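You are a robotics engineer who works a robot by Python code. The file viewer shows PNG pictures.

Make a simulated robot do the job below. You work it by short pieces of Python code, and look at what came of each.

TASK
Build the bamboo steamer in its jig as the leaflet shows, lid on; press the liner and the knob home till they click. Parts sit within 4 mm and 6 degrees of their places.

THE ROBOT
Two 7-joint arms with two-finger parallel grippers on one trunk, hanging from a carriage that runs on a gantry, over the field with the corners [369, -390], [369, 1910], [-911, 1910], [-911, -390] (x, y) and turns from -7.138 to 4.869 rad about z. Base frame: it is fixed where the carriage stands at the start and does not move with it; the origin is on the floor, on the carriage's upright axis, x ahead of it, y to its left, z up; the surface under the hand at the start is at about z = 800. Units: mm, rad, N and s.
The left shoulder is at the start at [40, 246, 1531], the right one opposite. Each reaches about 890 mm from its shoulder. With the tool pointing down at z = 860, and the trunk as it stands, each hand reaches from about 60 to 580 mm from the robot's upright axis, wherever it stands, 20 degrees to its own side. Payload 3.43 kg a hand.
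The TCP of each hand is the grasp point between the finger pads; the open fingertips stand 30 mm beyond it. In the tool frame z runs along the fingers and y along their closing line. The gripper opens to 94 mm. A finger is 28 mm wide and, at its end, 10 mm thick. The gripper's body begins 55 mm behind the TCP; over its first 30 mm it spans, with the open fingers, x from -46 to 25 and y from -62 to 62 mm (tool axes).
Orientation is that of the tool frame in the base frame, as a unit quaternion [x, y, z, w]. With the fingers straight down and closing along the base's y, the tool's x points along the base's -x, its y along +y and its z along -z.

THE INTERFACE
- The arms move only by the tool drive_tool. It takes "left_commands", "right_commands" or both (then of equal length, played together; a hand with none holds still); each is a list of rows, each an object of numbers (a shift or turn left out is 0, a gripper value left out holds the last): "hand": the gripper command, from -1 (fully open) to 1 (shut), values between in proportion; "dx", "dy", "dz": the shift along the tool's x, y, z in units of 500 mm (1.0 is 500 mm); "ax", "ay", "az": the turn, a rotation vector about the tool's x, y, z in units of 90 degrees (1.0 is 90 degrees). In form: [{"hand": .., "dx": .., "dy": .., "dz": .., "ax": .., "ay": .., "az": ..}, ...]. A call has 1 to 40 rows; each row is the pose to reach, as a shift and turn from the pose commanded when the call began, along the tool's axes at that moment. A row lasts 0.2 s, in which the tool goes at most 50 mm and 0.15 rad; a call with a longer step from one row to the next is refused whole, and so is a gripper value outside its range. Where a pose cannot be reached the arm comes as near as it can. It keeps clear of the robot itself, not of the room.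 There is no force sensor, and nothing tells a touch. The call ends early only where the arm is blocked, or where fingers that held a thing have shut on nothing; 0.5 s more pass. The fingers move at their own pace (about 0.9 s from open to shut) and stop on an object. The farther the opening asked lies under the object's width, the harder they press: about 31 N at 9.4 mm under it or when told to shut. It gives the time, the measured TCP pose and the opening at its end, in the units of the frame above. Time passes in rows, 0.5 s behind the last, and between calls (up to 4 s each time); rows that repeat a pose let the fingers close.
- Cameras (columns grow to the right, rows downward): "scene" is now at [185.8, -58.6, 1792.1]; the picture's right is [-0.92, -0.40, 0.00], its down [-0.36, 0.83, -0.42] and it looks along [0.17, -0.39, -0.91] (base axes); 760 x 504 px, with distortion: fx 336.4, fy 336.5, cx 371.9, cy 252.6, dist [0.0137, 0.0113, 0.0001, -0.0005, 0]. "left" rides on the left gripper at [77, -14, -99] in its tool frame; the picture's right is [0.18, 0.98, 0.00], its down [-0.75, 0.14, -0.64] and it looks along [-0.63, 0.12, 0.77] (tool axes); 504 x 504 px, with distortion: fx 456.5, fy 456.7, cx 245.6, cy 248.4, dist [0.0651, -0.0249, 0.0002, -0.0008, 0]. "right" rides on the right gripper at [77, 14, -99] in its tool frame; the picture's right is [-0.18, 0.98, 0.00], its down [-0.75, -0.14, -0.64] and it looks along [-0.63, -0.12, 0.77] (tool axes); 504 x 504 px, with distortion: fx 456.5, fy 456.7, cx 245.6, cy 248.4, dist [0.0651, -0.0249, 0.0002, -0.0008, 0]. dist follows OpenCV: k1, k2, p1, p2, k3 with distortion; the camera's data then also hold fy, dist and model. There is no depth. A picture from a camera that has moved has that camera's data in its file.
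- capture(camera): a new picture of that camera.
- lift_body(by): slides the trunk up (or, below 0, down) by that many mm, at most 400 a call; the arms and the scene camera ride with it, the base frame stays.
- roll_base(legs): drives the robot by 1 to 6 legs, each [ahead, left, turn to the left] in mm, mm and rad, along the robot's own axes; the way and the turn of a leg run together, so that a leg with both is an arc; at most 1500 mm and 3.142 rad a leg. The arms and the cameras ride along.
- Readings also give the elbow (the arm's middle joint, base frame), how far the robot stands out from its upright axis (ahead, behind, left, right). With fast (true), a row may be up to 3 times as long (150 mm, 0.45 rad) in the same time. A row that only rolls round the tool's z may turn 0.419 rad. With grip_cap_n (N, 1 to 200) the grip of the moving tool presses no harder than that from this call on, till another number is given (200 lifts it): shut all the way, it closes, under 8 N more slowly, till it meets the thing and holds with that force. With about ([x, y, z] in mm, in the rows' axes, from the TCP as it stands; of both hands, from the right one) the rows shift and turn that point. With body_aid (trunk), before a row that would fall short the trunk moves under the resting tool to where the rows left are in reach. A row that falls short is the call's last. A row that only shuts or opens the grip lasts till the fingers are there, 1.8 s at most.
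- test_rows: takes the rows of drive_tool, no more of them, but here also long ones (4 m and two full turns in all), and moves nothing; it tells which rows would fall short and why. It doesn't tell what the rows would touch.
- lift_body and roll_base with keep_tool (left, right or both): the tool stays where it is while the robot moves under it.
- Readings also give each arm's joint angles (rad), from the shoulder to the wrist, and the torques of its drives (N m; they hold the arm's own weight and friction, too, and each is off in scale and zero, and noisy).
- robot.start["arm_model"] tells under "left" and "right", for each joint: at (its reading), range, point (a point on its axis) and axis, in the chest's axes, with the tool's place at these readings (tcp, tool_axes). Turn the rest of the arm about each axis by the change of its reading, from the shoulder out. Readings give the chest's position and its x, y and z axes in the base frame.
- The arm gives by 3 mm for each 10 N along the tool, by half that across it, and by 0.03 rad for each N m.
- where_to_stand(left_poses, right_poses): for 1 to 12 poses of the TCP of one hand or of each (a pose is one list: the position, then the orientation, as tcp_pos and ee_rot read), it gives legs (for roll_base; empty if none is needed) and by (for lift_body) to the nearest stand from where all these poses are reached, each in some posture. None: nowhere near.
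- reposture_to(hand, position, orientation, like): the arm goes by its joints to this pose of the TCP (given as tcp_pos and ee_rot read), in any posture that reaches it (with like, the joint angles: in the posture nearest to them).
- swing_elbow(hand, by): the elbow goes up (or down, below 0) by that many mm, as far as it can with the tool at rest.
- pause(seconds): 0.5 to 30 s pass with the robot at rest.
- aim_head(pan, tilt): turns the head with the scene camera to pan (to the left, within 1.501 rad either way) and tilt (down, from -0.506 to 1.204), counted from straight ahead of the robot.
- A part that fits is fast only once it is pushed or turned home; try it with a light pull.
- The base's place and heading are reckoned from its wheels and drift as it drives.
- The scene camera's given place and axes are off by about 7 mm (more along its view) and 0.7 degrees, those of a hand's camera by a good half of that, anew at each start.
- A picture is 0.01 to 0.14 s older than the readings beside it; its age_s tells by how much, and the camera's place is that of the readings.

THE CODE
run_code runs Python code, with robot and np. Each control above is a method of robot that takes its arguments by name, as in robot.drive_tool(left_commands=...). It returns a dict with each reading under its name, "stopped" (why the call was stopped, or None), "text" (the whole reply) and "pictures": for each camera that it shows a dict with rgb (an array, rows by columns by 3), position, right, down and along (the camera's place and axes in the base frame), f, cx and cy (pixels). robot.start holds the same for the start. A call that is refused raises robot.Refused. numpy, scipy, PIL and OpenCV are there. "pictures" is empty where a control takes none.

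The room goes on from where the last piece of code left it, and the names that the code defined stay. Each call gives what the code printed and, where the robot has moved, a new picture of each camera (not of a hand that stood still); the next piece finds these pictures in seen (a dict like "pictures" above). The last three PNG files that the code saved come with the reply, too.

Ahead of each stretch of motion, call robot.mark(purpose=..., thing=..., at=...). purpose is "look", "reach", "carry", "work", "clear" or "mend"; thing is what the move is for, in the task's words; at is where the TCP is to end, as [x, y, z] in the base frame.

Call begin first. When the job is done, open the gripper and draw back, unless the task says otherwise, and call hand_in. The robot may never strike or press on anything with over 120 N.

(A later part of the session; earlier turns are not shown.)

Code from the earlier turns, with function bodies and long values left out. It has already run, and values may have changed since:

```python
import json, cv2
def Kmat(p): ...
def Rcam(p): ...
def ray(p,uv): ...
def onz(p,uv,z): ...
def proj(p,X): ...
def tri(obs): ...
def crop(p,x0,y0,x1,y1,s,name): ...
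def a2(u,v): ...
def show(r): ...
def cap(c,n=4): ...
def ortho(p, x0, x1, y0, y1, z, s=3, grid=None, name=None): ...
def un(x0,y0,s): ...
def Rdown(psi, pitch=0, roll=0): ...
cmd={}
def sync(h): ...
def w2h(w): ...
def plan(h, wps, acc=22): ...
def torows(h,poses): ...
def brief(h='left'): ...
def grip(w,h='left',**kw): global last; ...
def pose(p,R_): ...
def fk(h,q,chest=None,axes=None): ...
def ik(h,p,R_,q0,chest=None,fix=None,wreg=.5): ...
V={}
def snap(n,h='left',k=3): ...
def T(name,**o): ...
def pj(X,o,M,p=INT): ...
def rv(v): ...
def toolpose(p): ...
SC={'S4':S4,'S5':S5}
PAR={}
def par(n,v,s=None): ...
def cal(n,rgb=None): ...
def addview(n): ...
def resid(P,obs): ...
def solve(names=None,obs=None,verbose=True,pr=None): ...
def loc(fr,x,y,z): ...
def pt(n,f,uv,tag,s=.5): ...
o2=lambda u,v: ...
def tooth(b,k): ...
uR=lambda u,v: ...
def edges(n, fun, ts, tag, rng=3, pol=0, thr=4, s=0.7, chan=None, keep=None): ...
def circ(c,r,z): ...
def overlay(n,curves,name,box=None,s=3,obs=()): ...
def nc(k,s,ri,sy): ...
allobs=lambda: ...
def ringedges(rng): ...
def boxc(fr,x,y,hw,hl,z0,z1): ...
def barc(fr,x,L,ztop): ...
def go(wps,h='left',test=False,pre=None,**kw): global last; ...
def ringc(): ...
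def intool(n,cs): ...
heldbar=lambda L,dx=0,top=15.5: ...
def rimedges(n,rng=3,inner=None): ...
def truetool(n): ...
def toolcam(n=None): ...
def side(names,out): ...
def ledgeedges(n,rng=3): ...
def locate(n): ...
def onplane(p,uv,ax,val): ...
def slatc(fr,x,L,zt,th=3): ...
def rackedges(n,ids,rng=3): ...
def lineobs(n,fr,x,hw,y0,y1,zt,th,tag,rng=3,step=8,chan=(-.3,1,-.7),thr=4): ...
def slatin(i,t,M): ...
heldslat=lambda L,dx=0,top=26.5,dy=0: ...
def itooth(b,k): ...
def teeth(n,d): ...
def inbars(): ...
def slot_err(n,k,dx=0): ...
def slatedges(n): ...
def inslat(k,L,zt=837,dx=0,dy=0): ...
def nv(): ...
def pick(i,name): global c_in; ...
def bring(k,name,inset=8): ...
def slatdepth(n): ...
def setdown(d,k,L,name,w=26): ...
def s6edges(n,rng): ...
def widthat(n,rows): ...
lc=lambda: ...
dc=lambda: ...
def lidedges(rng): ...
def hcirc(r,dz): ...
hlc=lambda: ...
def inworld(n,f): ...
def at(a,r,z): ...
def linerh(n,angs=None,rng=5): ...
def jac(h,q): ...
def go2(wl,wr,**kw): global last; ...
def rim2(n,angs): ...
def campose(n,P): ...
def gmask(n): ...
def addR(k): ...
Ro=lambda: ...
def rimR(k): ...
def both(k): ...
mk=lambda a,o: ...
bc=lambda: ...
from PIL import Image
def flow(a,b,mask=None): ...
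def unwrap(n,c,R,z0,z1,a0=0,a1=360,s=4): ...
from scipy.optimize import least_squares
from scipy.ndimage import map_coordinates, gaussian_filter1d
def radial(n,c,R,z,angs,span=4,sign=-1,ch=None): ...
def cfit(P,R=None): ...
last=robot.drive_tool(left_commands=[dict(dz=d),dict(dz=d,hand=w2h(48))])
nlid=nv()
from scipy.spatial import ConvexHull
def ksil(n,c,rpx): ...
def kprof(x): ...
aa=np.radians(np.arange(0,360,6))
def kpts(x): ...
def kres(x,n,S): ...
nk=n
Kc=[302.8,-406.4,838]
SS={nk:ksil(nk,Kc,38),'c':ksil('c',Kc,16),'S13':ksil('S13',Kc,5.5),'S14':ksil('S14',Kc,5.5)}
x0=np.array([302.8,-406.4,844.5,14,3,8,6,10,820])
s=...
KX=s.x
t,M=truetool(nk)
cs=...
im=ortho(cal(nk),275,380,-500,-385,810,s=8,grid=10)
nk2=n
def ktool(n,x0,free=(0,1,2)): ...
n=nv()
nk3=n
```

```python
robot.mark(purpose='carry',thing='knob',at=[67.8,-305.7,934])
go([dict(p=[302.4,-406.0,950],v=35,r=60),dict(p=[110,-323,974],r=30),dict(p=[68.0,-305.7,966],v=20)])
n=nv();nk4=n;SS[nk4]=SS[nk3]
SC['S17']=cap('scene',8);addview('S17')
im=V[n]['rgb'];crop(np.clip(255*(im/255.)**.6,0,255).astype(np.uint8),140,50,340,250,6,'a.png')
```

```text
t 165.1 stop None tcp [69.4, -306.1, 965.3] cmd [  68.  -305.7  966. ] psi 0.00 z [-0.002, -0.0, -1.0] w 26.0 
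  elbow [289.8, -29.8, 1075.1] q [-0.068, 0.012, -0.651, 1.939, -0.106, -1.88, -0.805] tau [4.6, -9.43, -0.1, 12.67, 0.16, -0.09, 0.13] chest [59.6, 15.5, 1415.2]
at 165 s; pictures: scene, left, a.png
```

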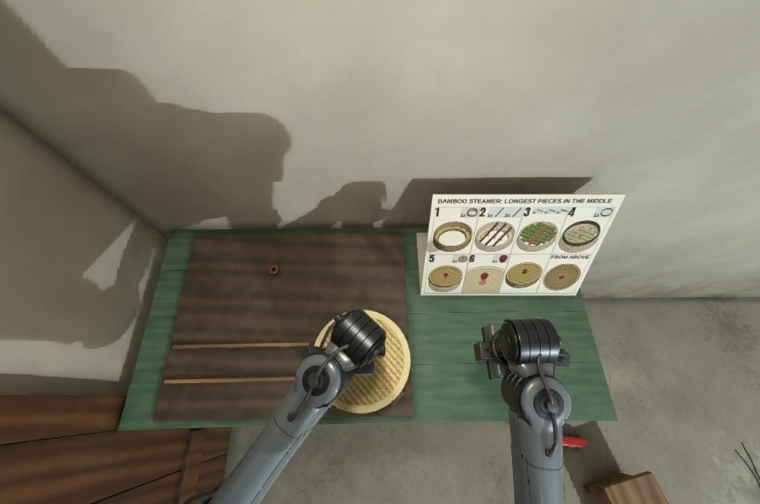

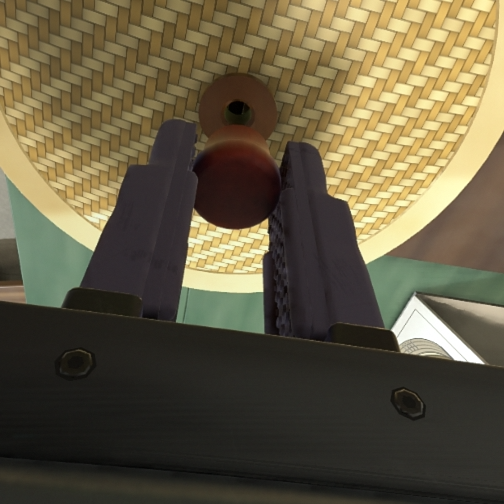

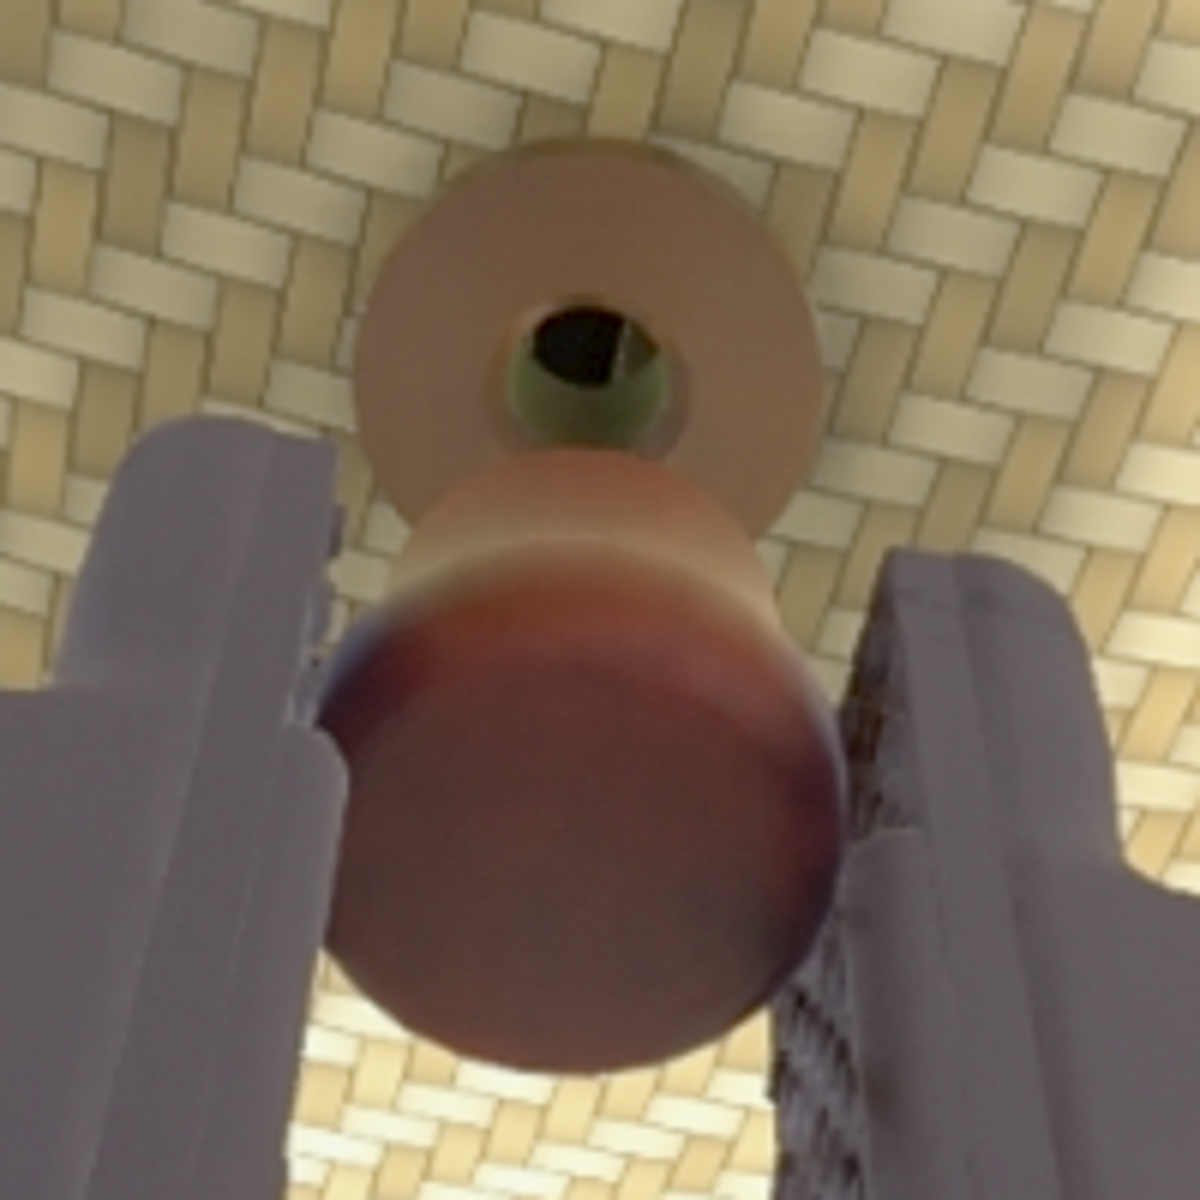

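```python
tc=toolcam(n);U=lambda P:(np.array(P,float)+.5)/6-.5+[140,50]
def bossfit(n,z,angs,c=(1,0),R=15,span=2.5):
    tc=toolcam(n);im=V[n]['rgb'].astype(float);g=cv2.GaussianBlur((im[...,0]-im[...,1])/(im[...,0]+im[...,1]+10),(0,0),.5);out=[]
    for a in np.radians(angs):
        r=np.arange(R-span,R+span,.02);P=np.c_[c[0]+r*np.cos(a),c[1]+r*np.sin(a),np.full_like(r,z)];uv=proj(tc,P)
        d=gaussian_filter1d(map_coordinates(g,[uv[:,1],uv[:,0]],order=3),10,order=1);out.append(P[d.argmin()])
    return cfit(np.array(out))
for z in (70.5,71.3,72):
    print(z,bossfit(n,z,np.arange(-125,126,3)),cfit(onz(tc,U([(487,380),(691,385),(588,292),(505,440),(672,442),(515,318),(662,322)]),z)))
print('ref',bossfit(nlid,29.7,np.arange(0,360,3),c=(0,0)))
print(truetool(n)[0],truetool(nlid)[0],np.round(truetool(n)[1][:,2],4).tolist())
print('neck',cfit(onz(tc,U([(395,575),(420,520),(480,470),(580,446),(680,472),(740,525),(775,590)]),39.6),10.5))
```

```text
70.5 ([1.15, -0.1, 15.02], 0.14) ([1.15, -0.06, 6.43], 0.06)
71.3 ([0.86, -0.06, 15.1], 0.16) ([0.8, -0.01, 6.46], 0.06)
72 ([0.54, -0.0, 15.15], 0.14) ([0.5, 0.03, 6.49], 0.06)
ref ([-0.17, -0.11, 15.13], 0.1)
[  68.5 -305.2  965.8] [  69.5 -305.6  924.1] [-0.0, -0.0001, -1.0]
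neck ([1.22, 0.22, 10.78], 0.06)
at 165 s; pictures: none, as the robot has not moved
```

```python
go([dict(p=[67.6,-305.5,948],v=10,r=0),dict(p=[67.5,-305.5,937.5],v=4)])
n=nv();nk5=n
def show(n,f='a.png'):
    im=V[n]['rgb'];crop(np.clip(255*(im/255.)**.6,0,255).astype(np.uint8),140,50,340,250,6,f)
show(n);print(bossfit(n,last['left_tcp_pos'][2]-894.2,np.arange(-80,81,3)))
```

```text
t 166.4 stop None tcp [68.6, -304.6, 938.7] cmd [  67.5 -305.5  937.5] psi 0.00 z [0.002, 0.0, -1.0] w 26.0 
  elbow [298.2, -28.4, 1074.1] q [-0.072, 0.026, -0.656, 1.876, -0.108, -1.806, -0.794] tau [5.13, -8.76, -0.54, 12.38, 0.06, 0.32, 0.12] chest [59.8, 15.6, 1415.2]
([0.49, 0.37, 14.98], 0.04)
at 166 s; pictures: scene, left, a.png
```

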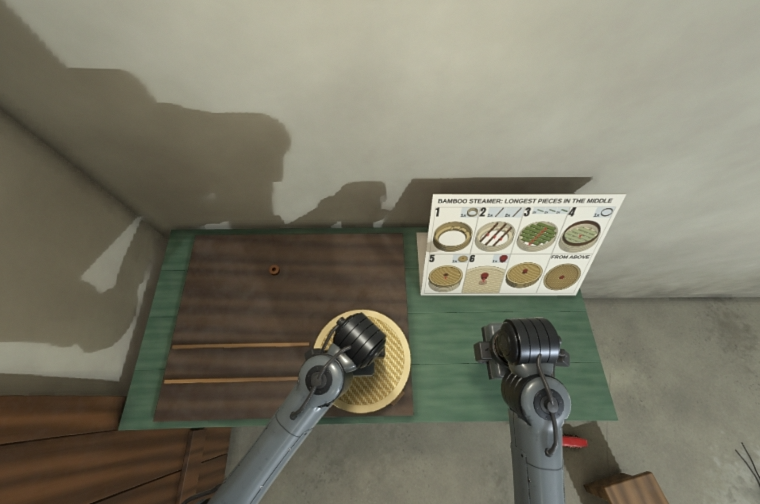

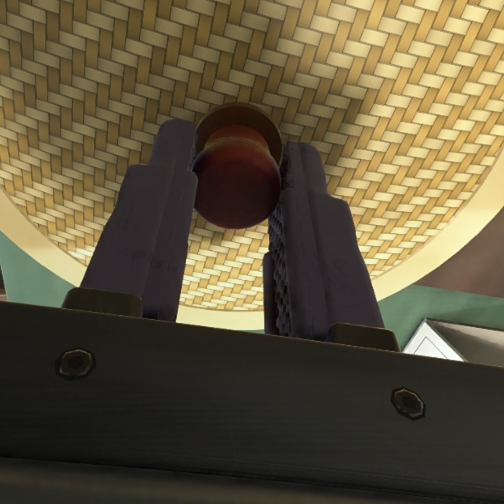

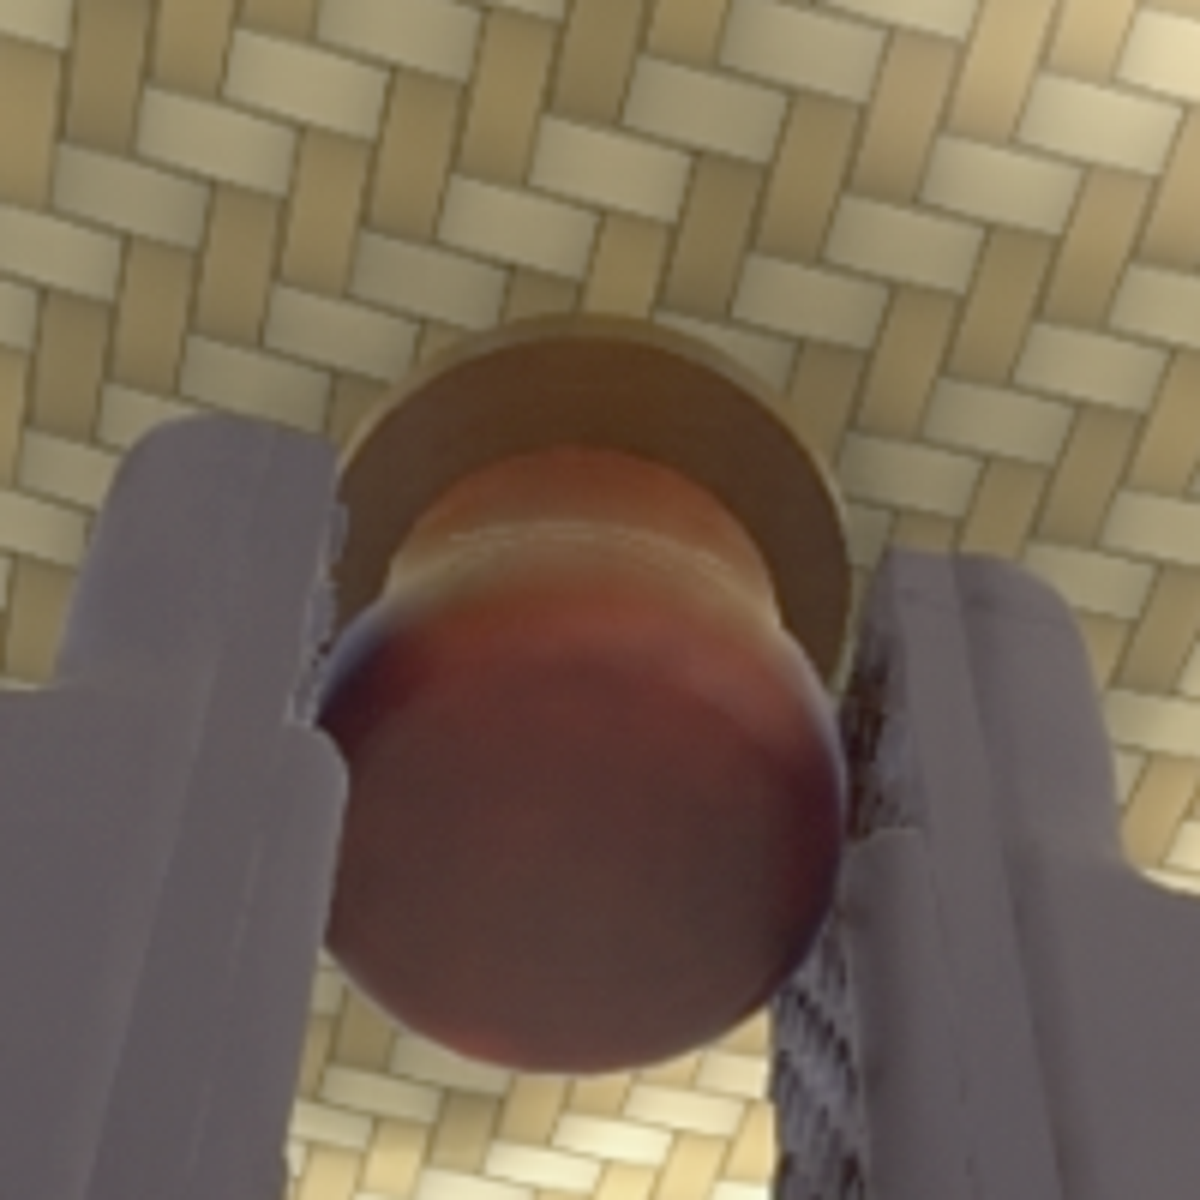

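```python
robot.mark(purpose='work',thing='knob',at=[67.5,-305.5,933.5])
go([dict(p=[67.4,-305.6,925],v=3)])
n=nv();nk6=n
show(n);print(bossfit(n,last['left_tcp_pos'][2]-894.2,np.arange(-70,71,3)))
print(bossfit(n,39.6,np.arange(-70,71,3)))
```

```text
t 167.5 stop None tcp [69.3, -305.0, 934.7] cmd [  67.4 -305.6  925. ] psi -0.00 z [0.002, 0.002, -1.0] w 26.0 
  elbow [294.1, -27.4, 1073.2] q [-0.072, 0.024, -0.654, 1.866, -0.11, -1.798, -0.796] tau [1.99, -3.67, -0.73, 2.12, 0.08, 1.86, 0.05] chest [60.8, 14.2, 1415.8]
([0.23, 0.14, 14.86], 0.03)
([0.71, 0.08, 14.76], 0.02)
at 168 s; pictures: scene, left, a.png
```

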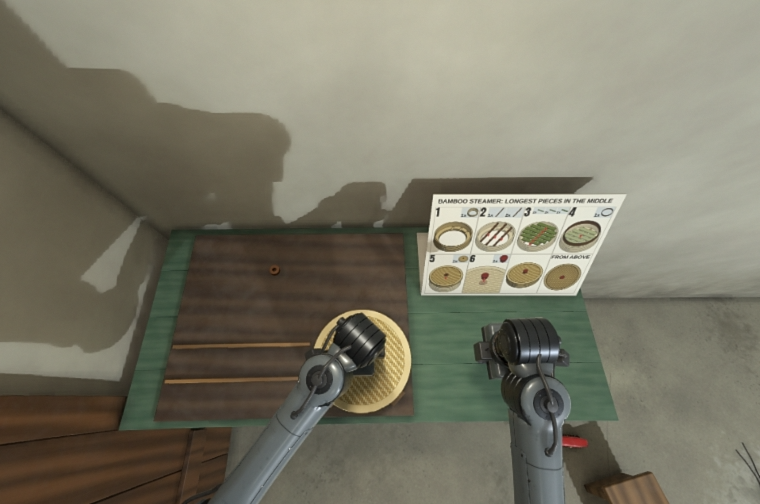

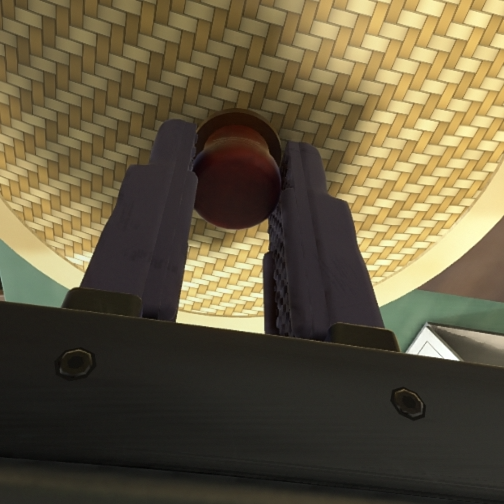

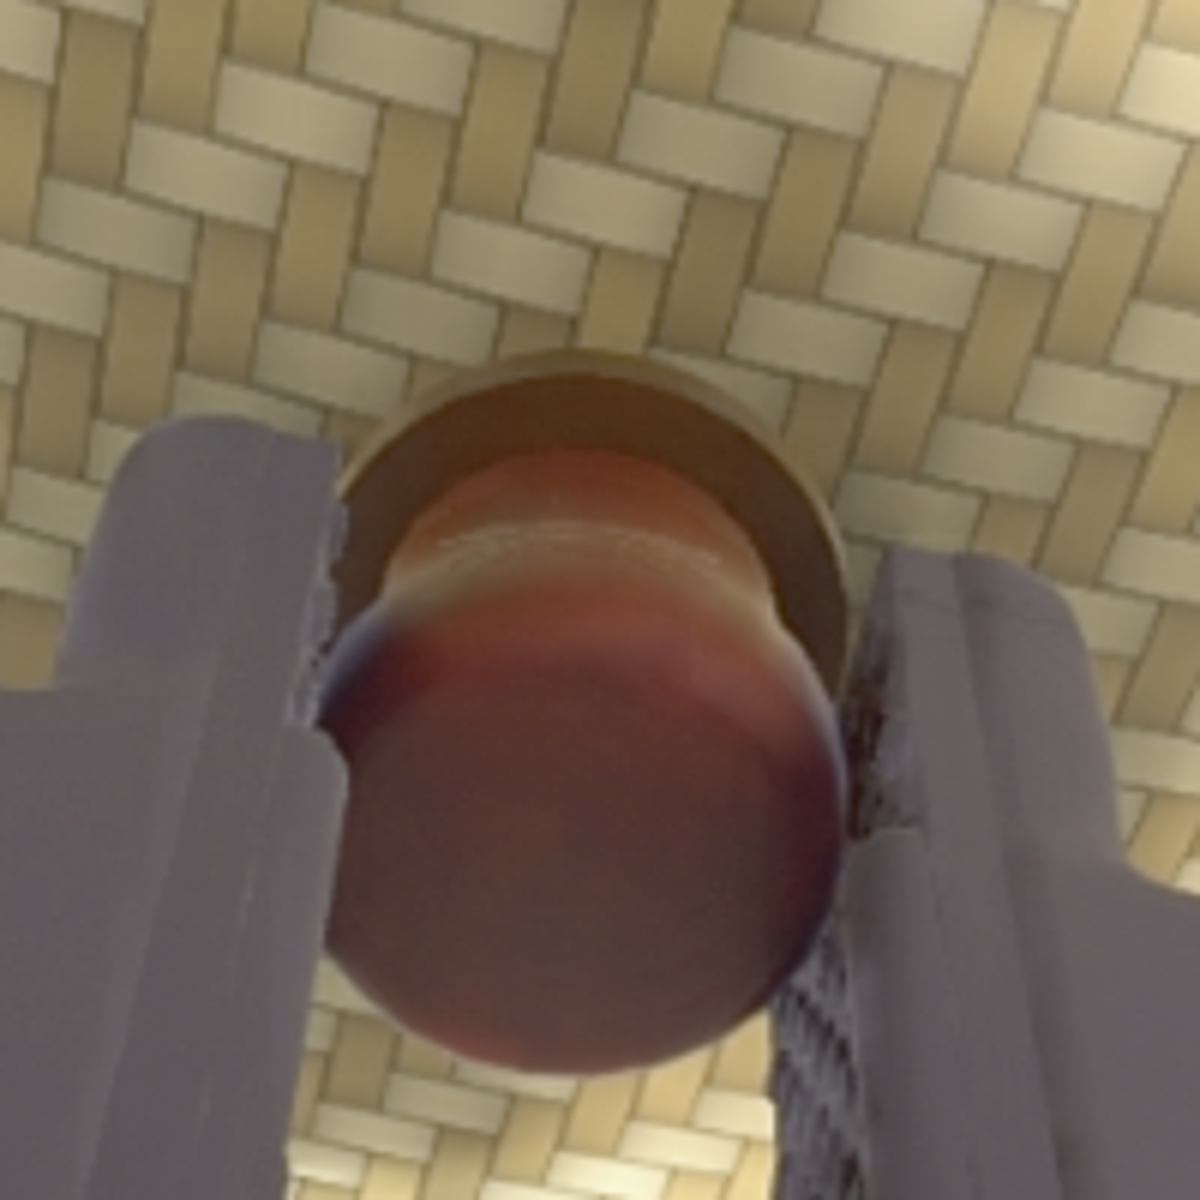

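```python
robot.mark(purpose='work',thing='knob',at=[67.5,-305.5,939])
go([dict(p=[67.4,-305.6,939],v=5)])
n=nv();nk7=n
show(n);flow(nk6,n);print(bossfit(n,39.6,np.arange(-70,71,3)))
snap('R14',h='right');addR('R14');crop(V['R14'],280,250,440,360,6,'c.png')
```

```text
t 168.5 stop None tcp [67.9, -304.4, 939.5] cmd [  67.4 -305.6  939. ] psi 0.00 z [0.002, 0.0, -1.0] w 26.0 
  elbow [294.7, -29.0, 1073.9] q [-0.073, 0.024, -0.654, 1.881, -0.112, -1.812, -0.794] tau [5.3, -9.59, -0.84, 14.09, 0.1, 0.29, 0.13] chest [60.3, 14.1, 1415.4]
[[-0.12999999523162842, -0.07999999821186066], [0.03999999910593033, -0.019999999552965164], [0.09000000357627869, 0.05000000074505806], [-0.03999999910593033, 0.029999999329447746], [-0.18000000715255737, -0.05999999865889549], [-0.12999999523162842, -0.10999999940395355], [-0.17000000178813934, -0.20000000298023224], [-0.07000000029802322, -0.029999999329447746], [-0.11999999731779099, -0.23999999463558197], [-0.09000000357627869, -0.05999999865889549]]
([0.7, 0.09, 14.78], 0.02)
at 169 s; pictures: scene, left, a.png, c.png
```

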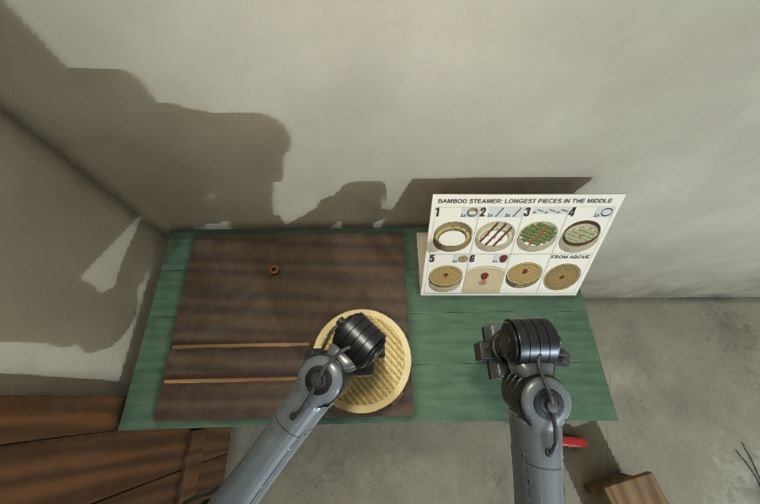

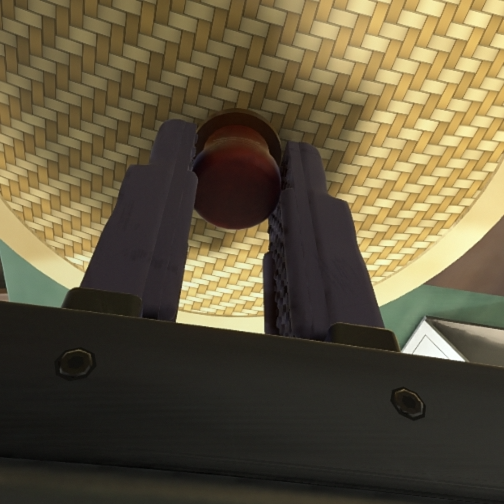

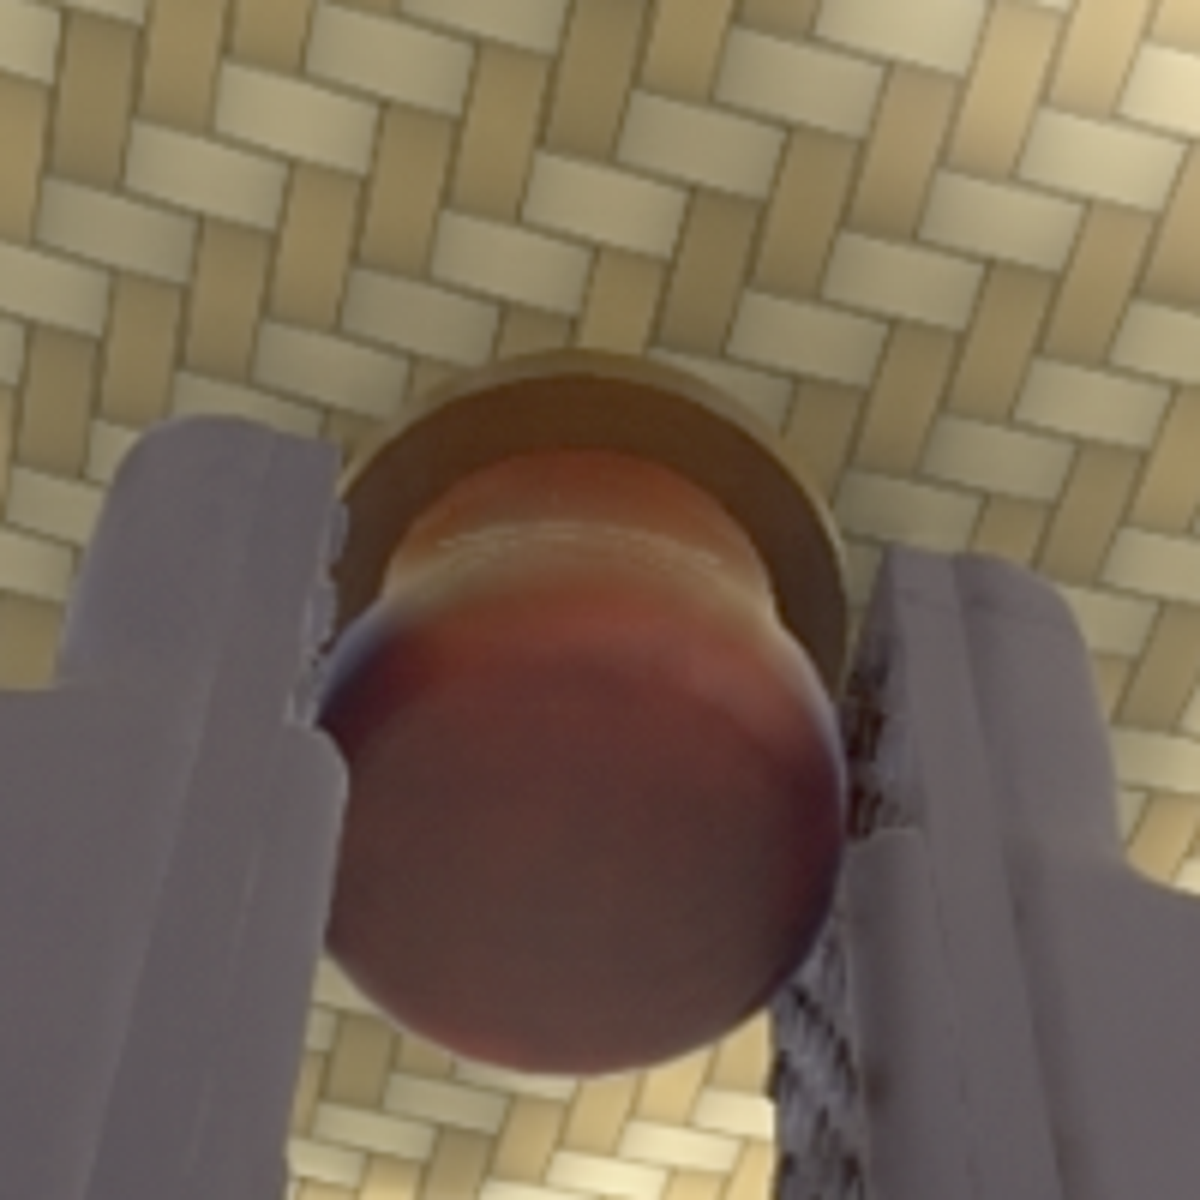

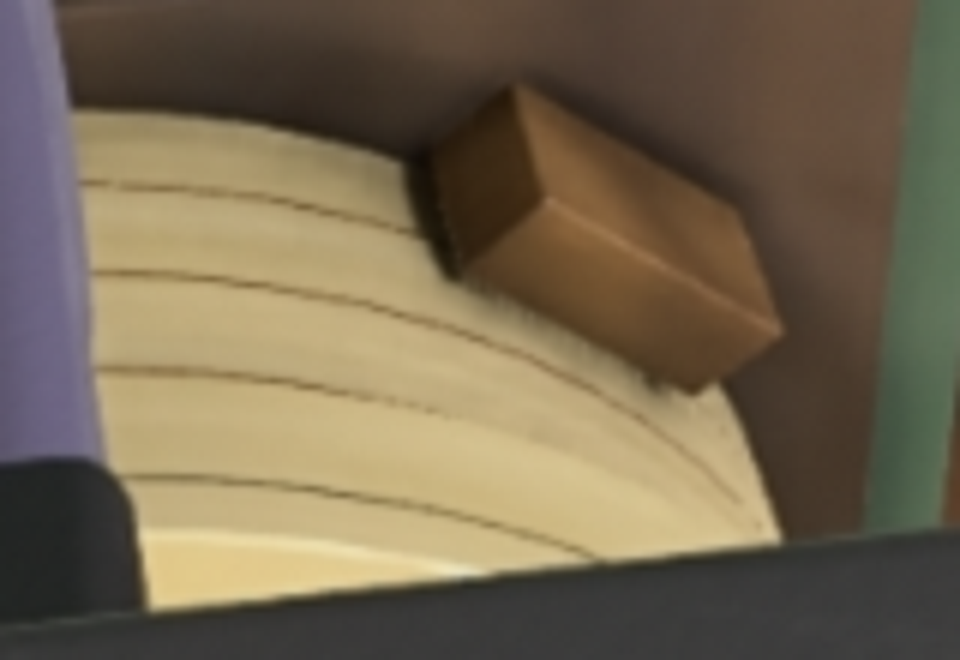

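```python
robot.mark(purpose='work',thing='lid',at=[67.5,-305.6,934])
go([dict(p=[67.5,-305.6,931.5],v=4)])
n=nv();nk8=n;flow(nk7,n)
snap('R15',h='right');addR('R15');crop(V['R15'],280,250,440,360,6,'c.png')
robot.mark(purpose='clear',thing='knob',at=[270,-300,985])
d=-2.3/500
last=robot.drive_tool(left_commands=[dict(dz=d),dict(dz=d,hand=w2h(56))],right_commands=[dict(),dict(hand=w2h(60))]);cmd['left'][0]=np.array([67.5,-305.6,933.8]);cmd['left'][2]=56;cmd['right'][2]=60;brief('left')
wp=[dict(p=[67.5,-305.6,978],v=25,r=20),dict(p=[270,-300,985],w=80)]
go(wp,test=True)
if last['left_width']>50: go(wp)
n=nv();crop(V[n],0,100,504,400,3,'a.png')
SC['S18']=cap('scene',8);addview('S18');crop(SC['S18'],240,290,440,440,6,'b.png')
print('lid S18',cfit(radial('S18',PAR['ring'],113.5,877,np.arange(0,360,2),span=6)));brief('right')
```

```text
t 169.2 stop None tcp [68.6, -303.9, 934.8] cmd [  67.5 -305.6  931.5] psi 0.00 z [0.0, 0.002, -1.0] w 26.0 
  elbow [296.7, -28.4, 1074.7] q [-0.075, 0.024, -0.653, 1.868, -0.112, -1.794, -0.796] tau [4.01, -7.5, -0.01, 10.49, 0.02, 0.47, 0.08] chest [60.5, 14.1, 1415.7]
[[-0.1599999964237213, -0.23000000417232513], [-0.07999999821186066, -0.20000000298023224], [0.09000000357627869, -0.1599999964237213], [0.17000000178813934, -0.1899999976158142], [-0.10999999940395355, -0.23999999463558197], [0.029999999329447746, -0.23000000417232513], [-0.07999999821186066, -0.28999999165534973], [-0.029999999329447746, -0.3799999952316284], [-0.009999999776482582, -0.4300000071525574], [-0.20999999344348907, 0.019999999552965164]]
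t 170.2 stop None tcp [68.5, -303.9, 934.9] cmd [  67.5 -305.6  933.8] psi 0.00 z [0.0, 0.002, -1.0] w 56.1 
  elbow [293.7, -28.1, 1074.1] q [-0.075, 0.026, -0.651, 1.869, -0.112, -1.796, -0.796] tau [4.81, -7.99, -0.06, 12.61, 0.09, -0.04, 0.13] chest [59.9, 15.3, 1415.6]
8 every row is in reach
t 172.2 stop None tcp [270.2, -297.4, 986.4] cmd [ 270. -300.  985.] psi 0.00 z [-0.002, -0.0, -1.0] w 80.3 
  elbow [303.9, 54.3, 1081.5] q [-0.33, -0.005, -0.073, 2.239, -0.075, -1.911, -1.419] tau [2.27, -0.36, -0.41, 12.08, 0.0, 0.03, 0.15] chest [59.9, 15.3, 1415.6]
lid S18 ([69.85, -305.95, 113.36], 0.17)
t 172.2 stop None tcp [-192.2, -294.8, 970.2] cmd [-190. -295.  970.] psi -179.89 z [-0.002, -0.0, -1.0] w 60.3 
  elbow [-168.2, 60.1, 1084.6] q [-0.333, -0.051, 0.052, 2.199, -0.11, -1.864, -1.545] tau [4.25, 0.3, -0.8, 8.52, -0.02, 0.07, 0.13] chest [59.9, 15.3, 1415.6]
at 172 s; pictures: scene, right, left, c.png, a.png, b.png
```

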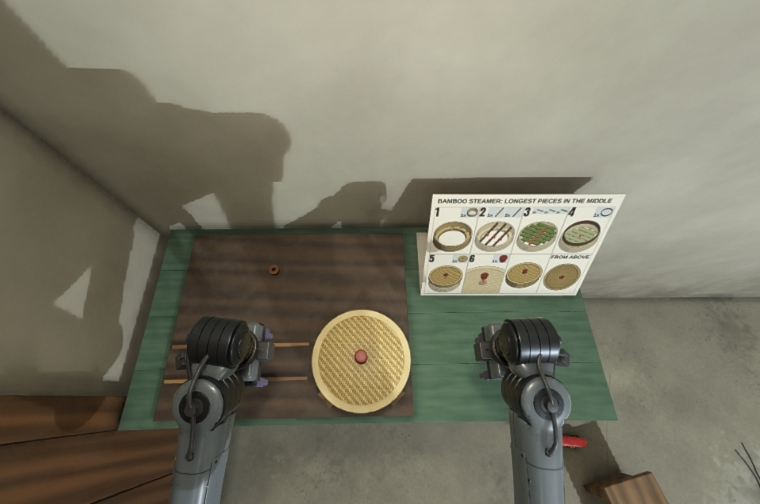

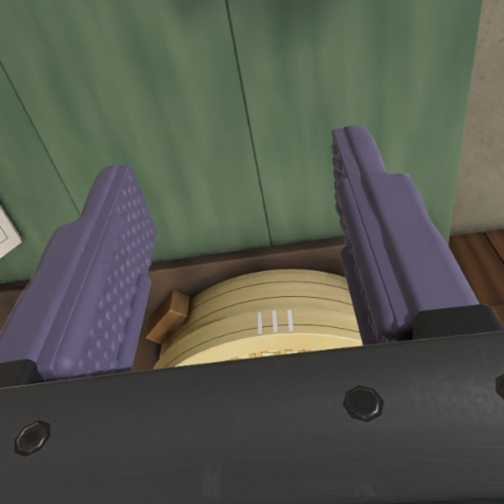

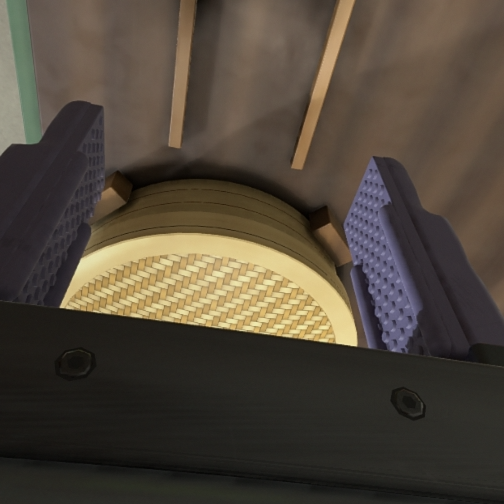

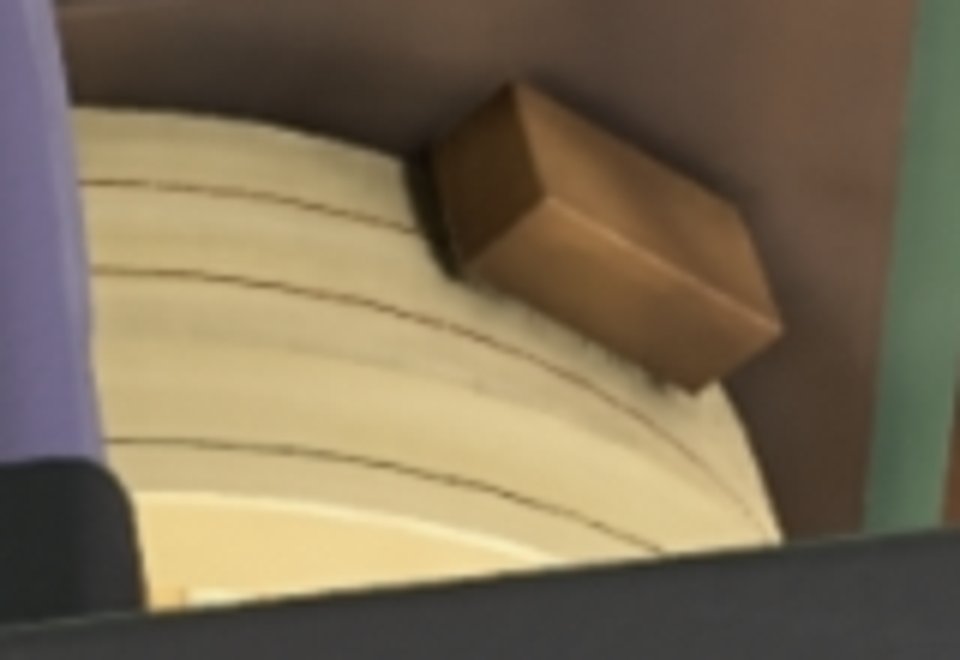

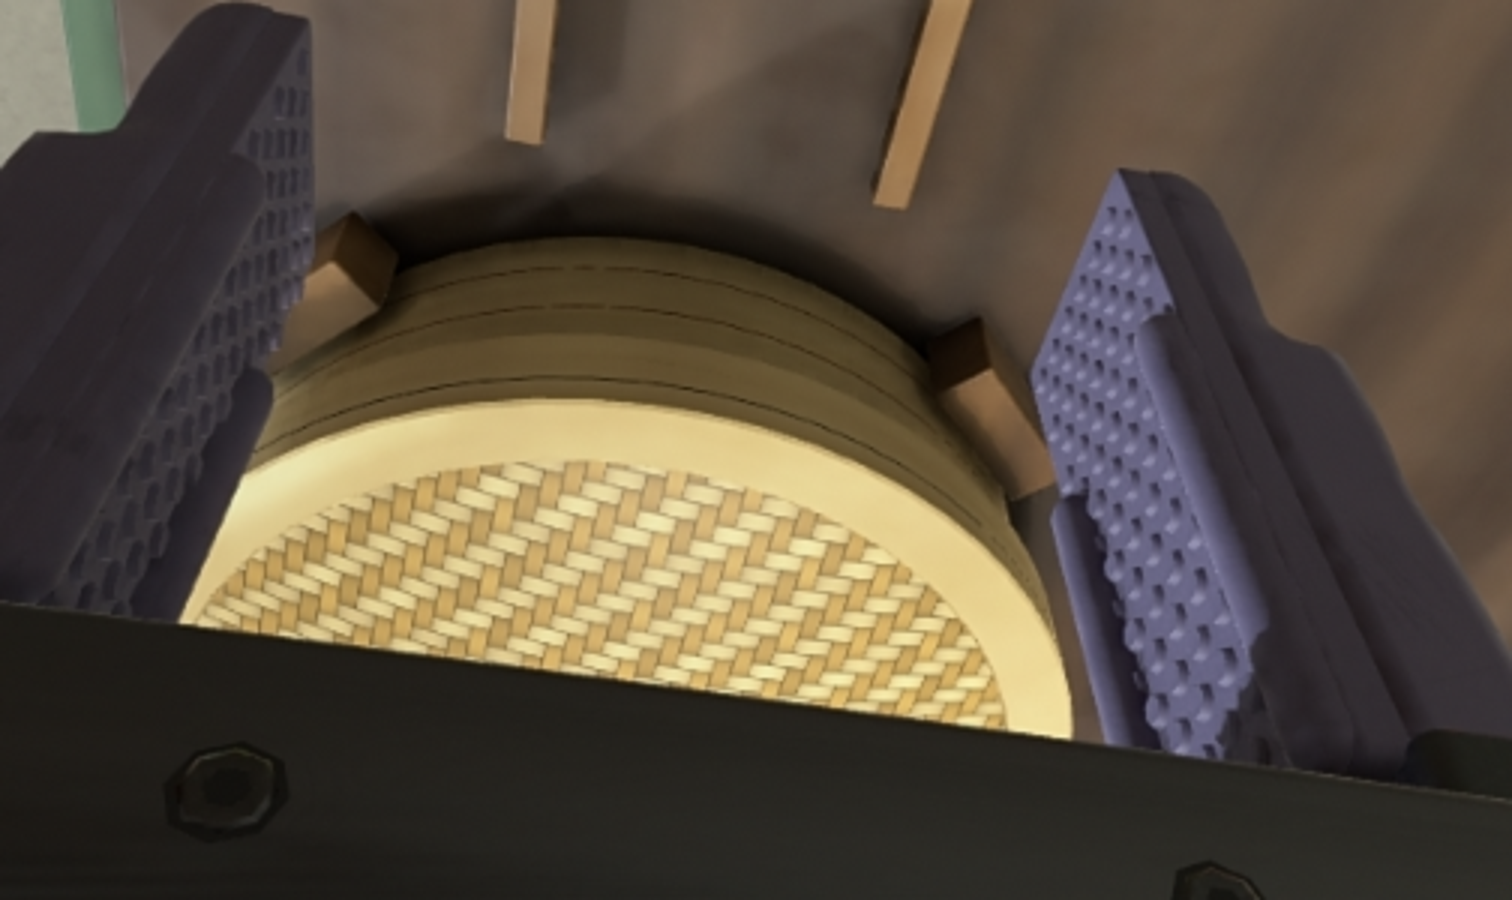

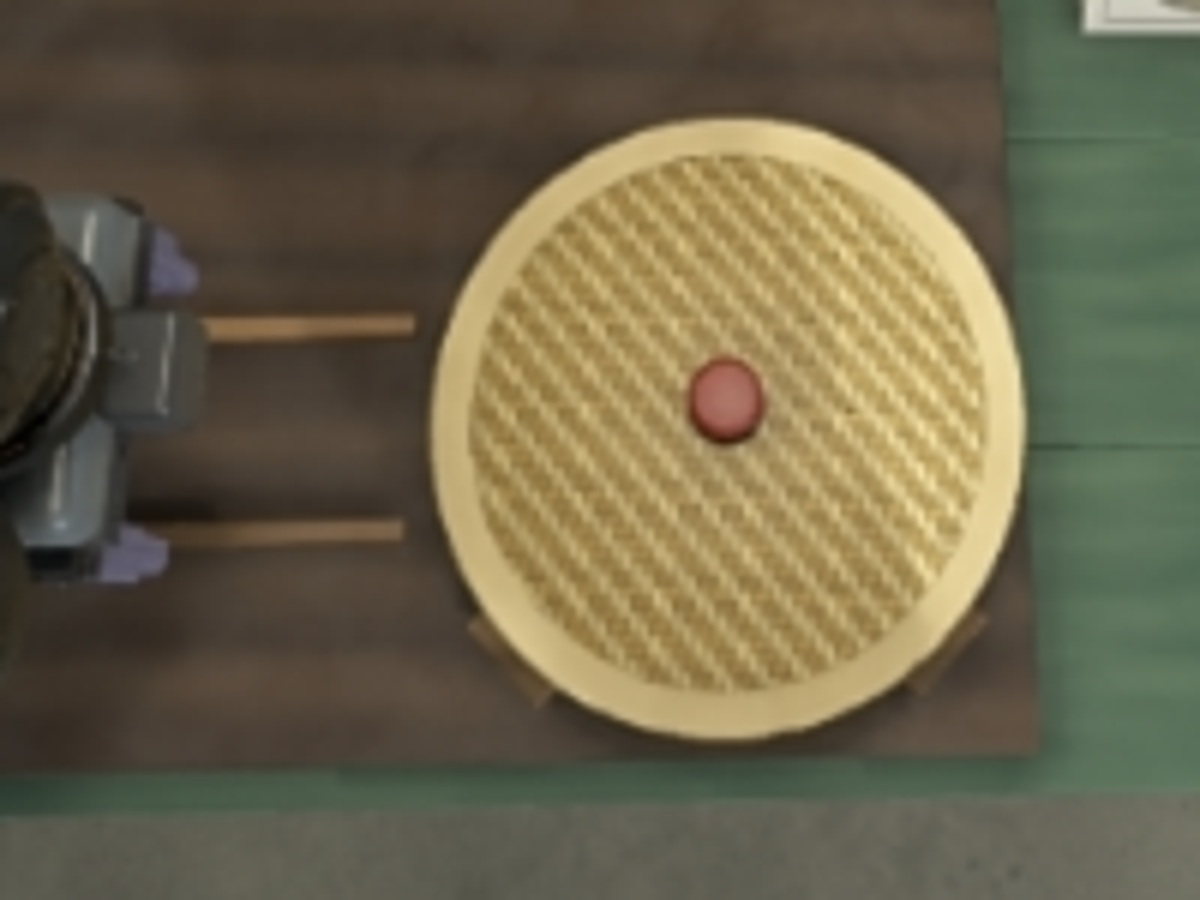

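```python
snap('R16',h='right');addR('R16')
c=[70.0,-305.8]
for k,(a0,a1) in ((n,(-30,30)),('R16',(150,210))):
    row=[]
    for a in np.radians(np.linspace(a0,a1,5)+ (0 if k==n else 1)):
        z=np.arange(862,876,.05);v=0
        for da in np.radians([-1,0,1]):
            uv=pj(np.c_[np.full_like(z,c[0]+113.5*np.cos(a+da)),np.full_like(z,c[1]+113.5*np.sin(a+da)),z],*campose(k,PAR))
            v=v+map_coordinates(V[k]['rgb'].mean(-1),[uv[:,1],uv[:,0]],order=3)
        z2=np.arange(833,845,.05);uv=pj(np.c_[np.full_like(z2,70.8+108*np.cos(a)),np.full_like(z2,-305.5+108*np.sin(a)),z2],*campose(k,PAR))
        v2=map_coordinates(V[k]['rgb'].mean(-1),[uv[:,1],uv[:,0]],order=3)
        row.append((round(z[v.argmin()],1),round(z[v.argmin()]-z2[v2.argmin()],1)))
    print(k,np.array(row).tolist())
Image.fromarray(SC['S18']['rgb']).resize((1520,1008),Image.LANCZOS).save('s.png')
```

```text
w57 [[872.7, 31.4], [872.0, 31.5], [871.5, 30.9], [871.5, 27.1], [871.0, 30.9]]
R16 [[870.7, 30.7], [870.9, 31.1], [871.1, 31.0], [871.4, 31.3], [871.7, 31.2]]
at 172 s; pictures: s.png
```

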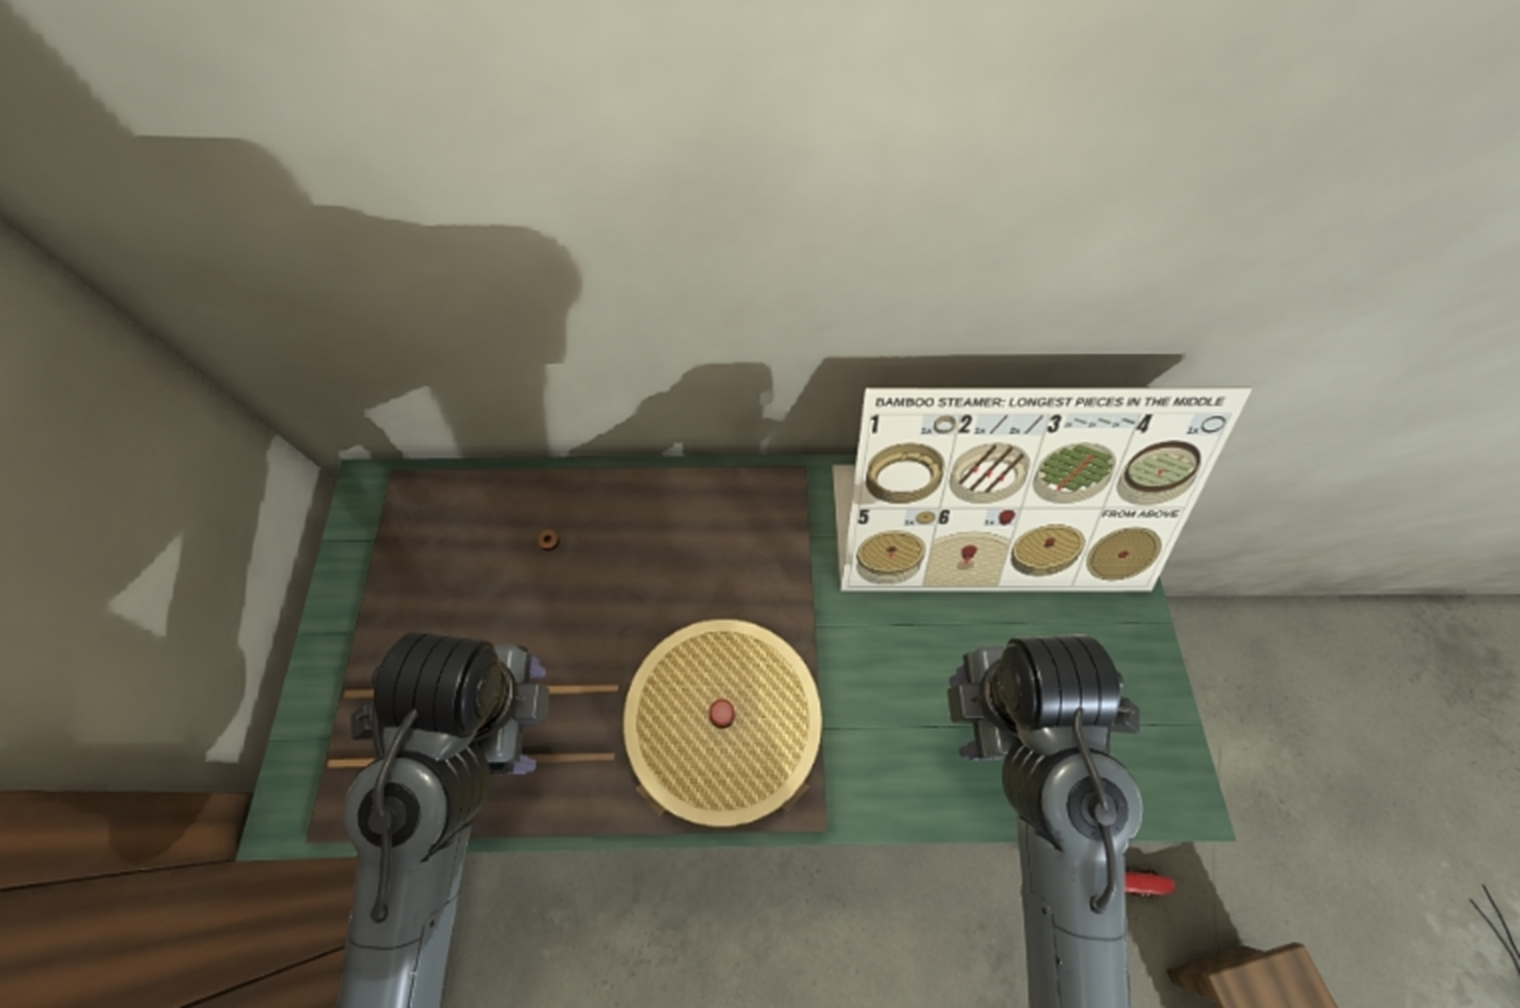

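Request:
hand_in()

```text
Handed in.
```

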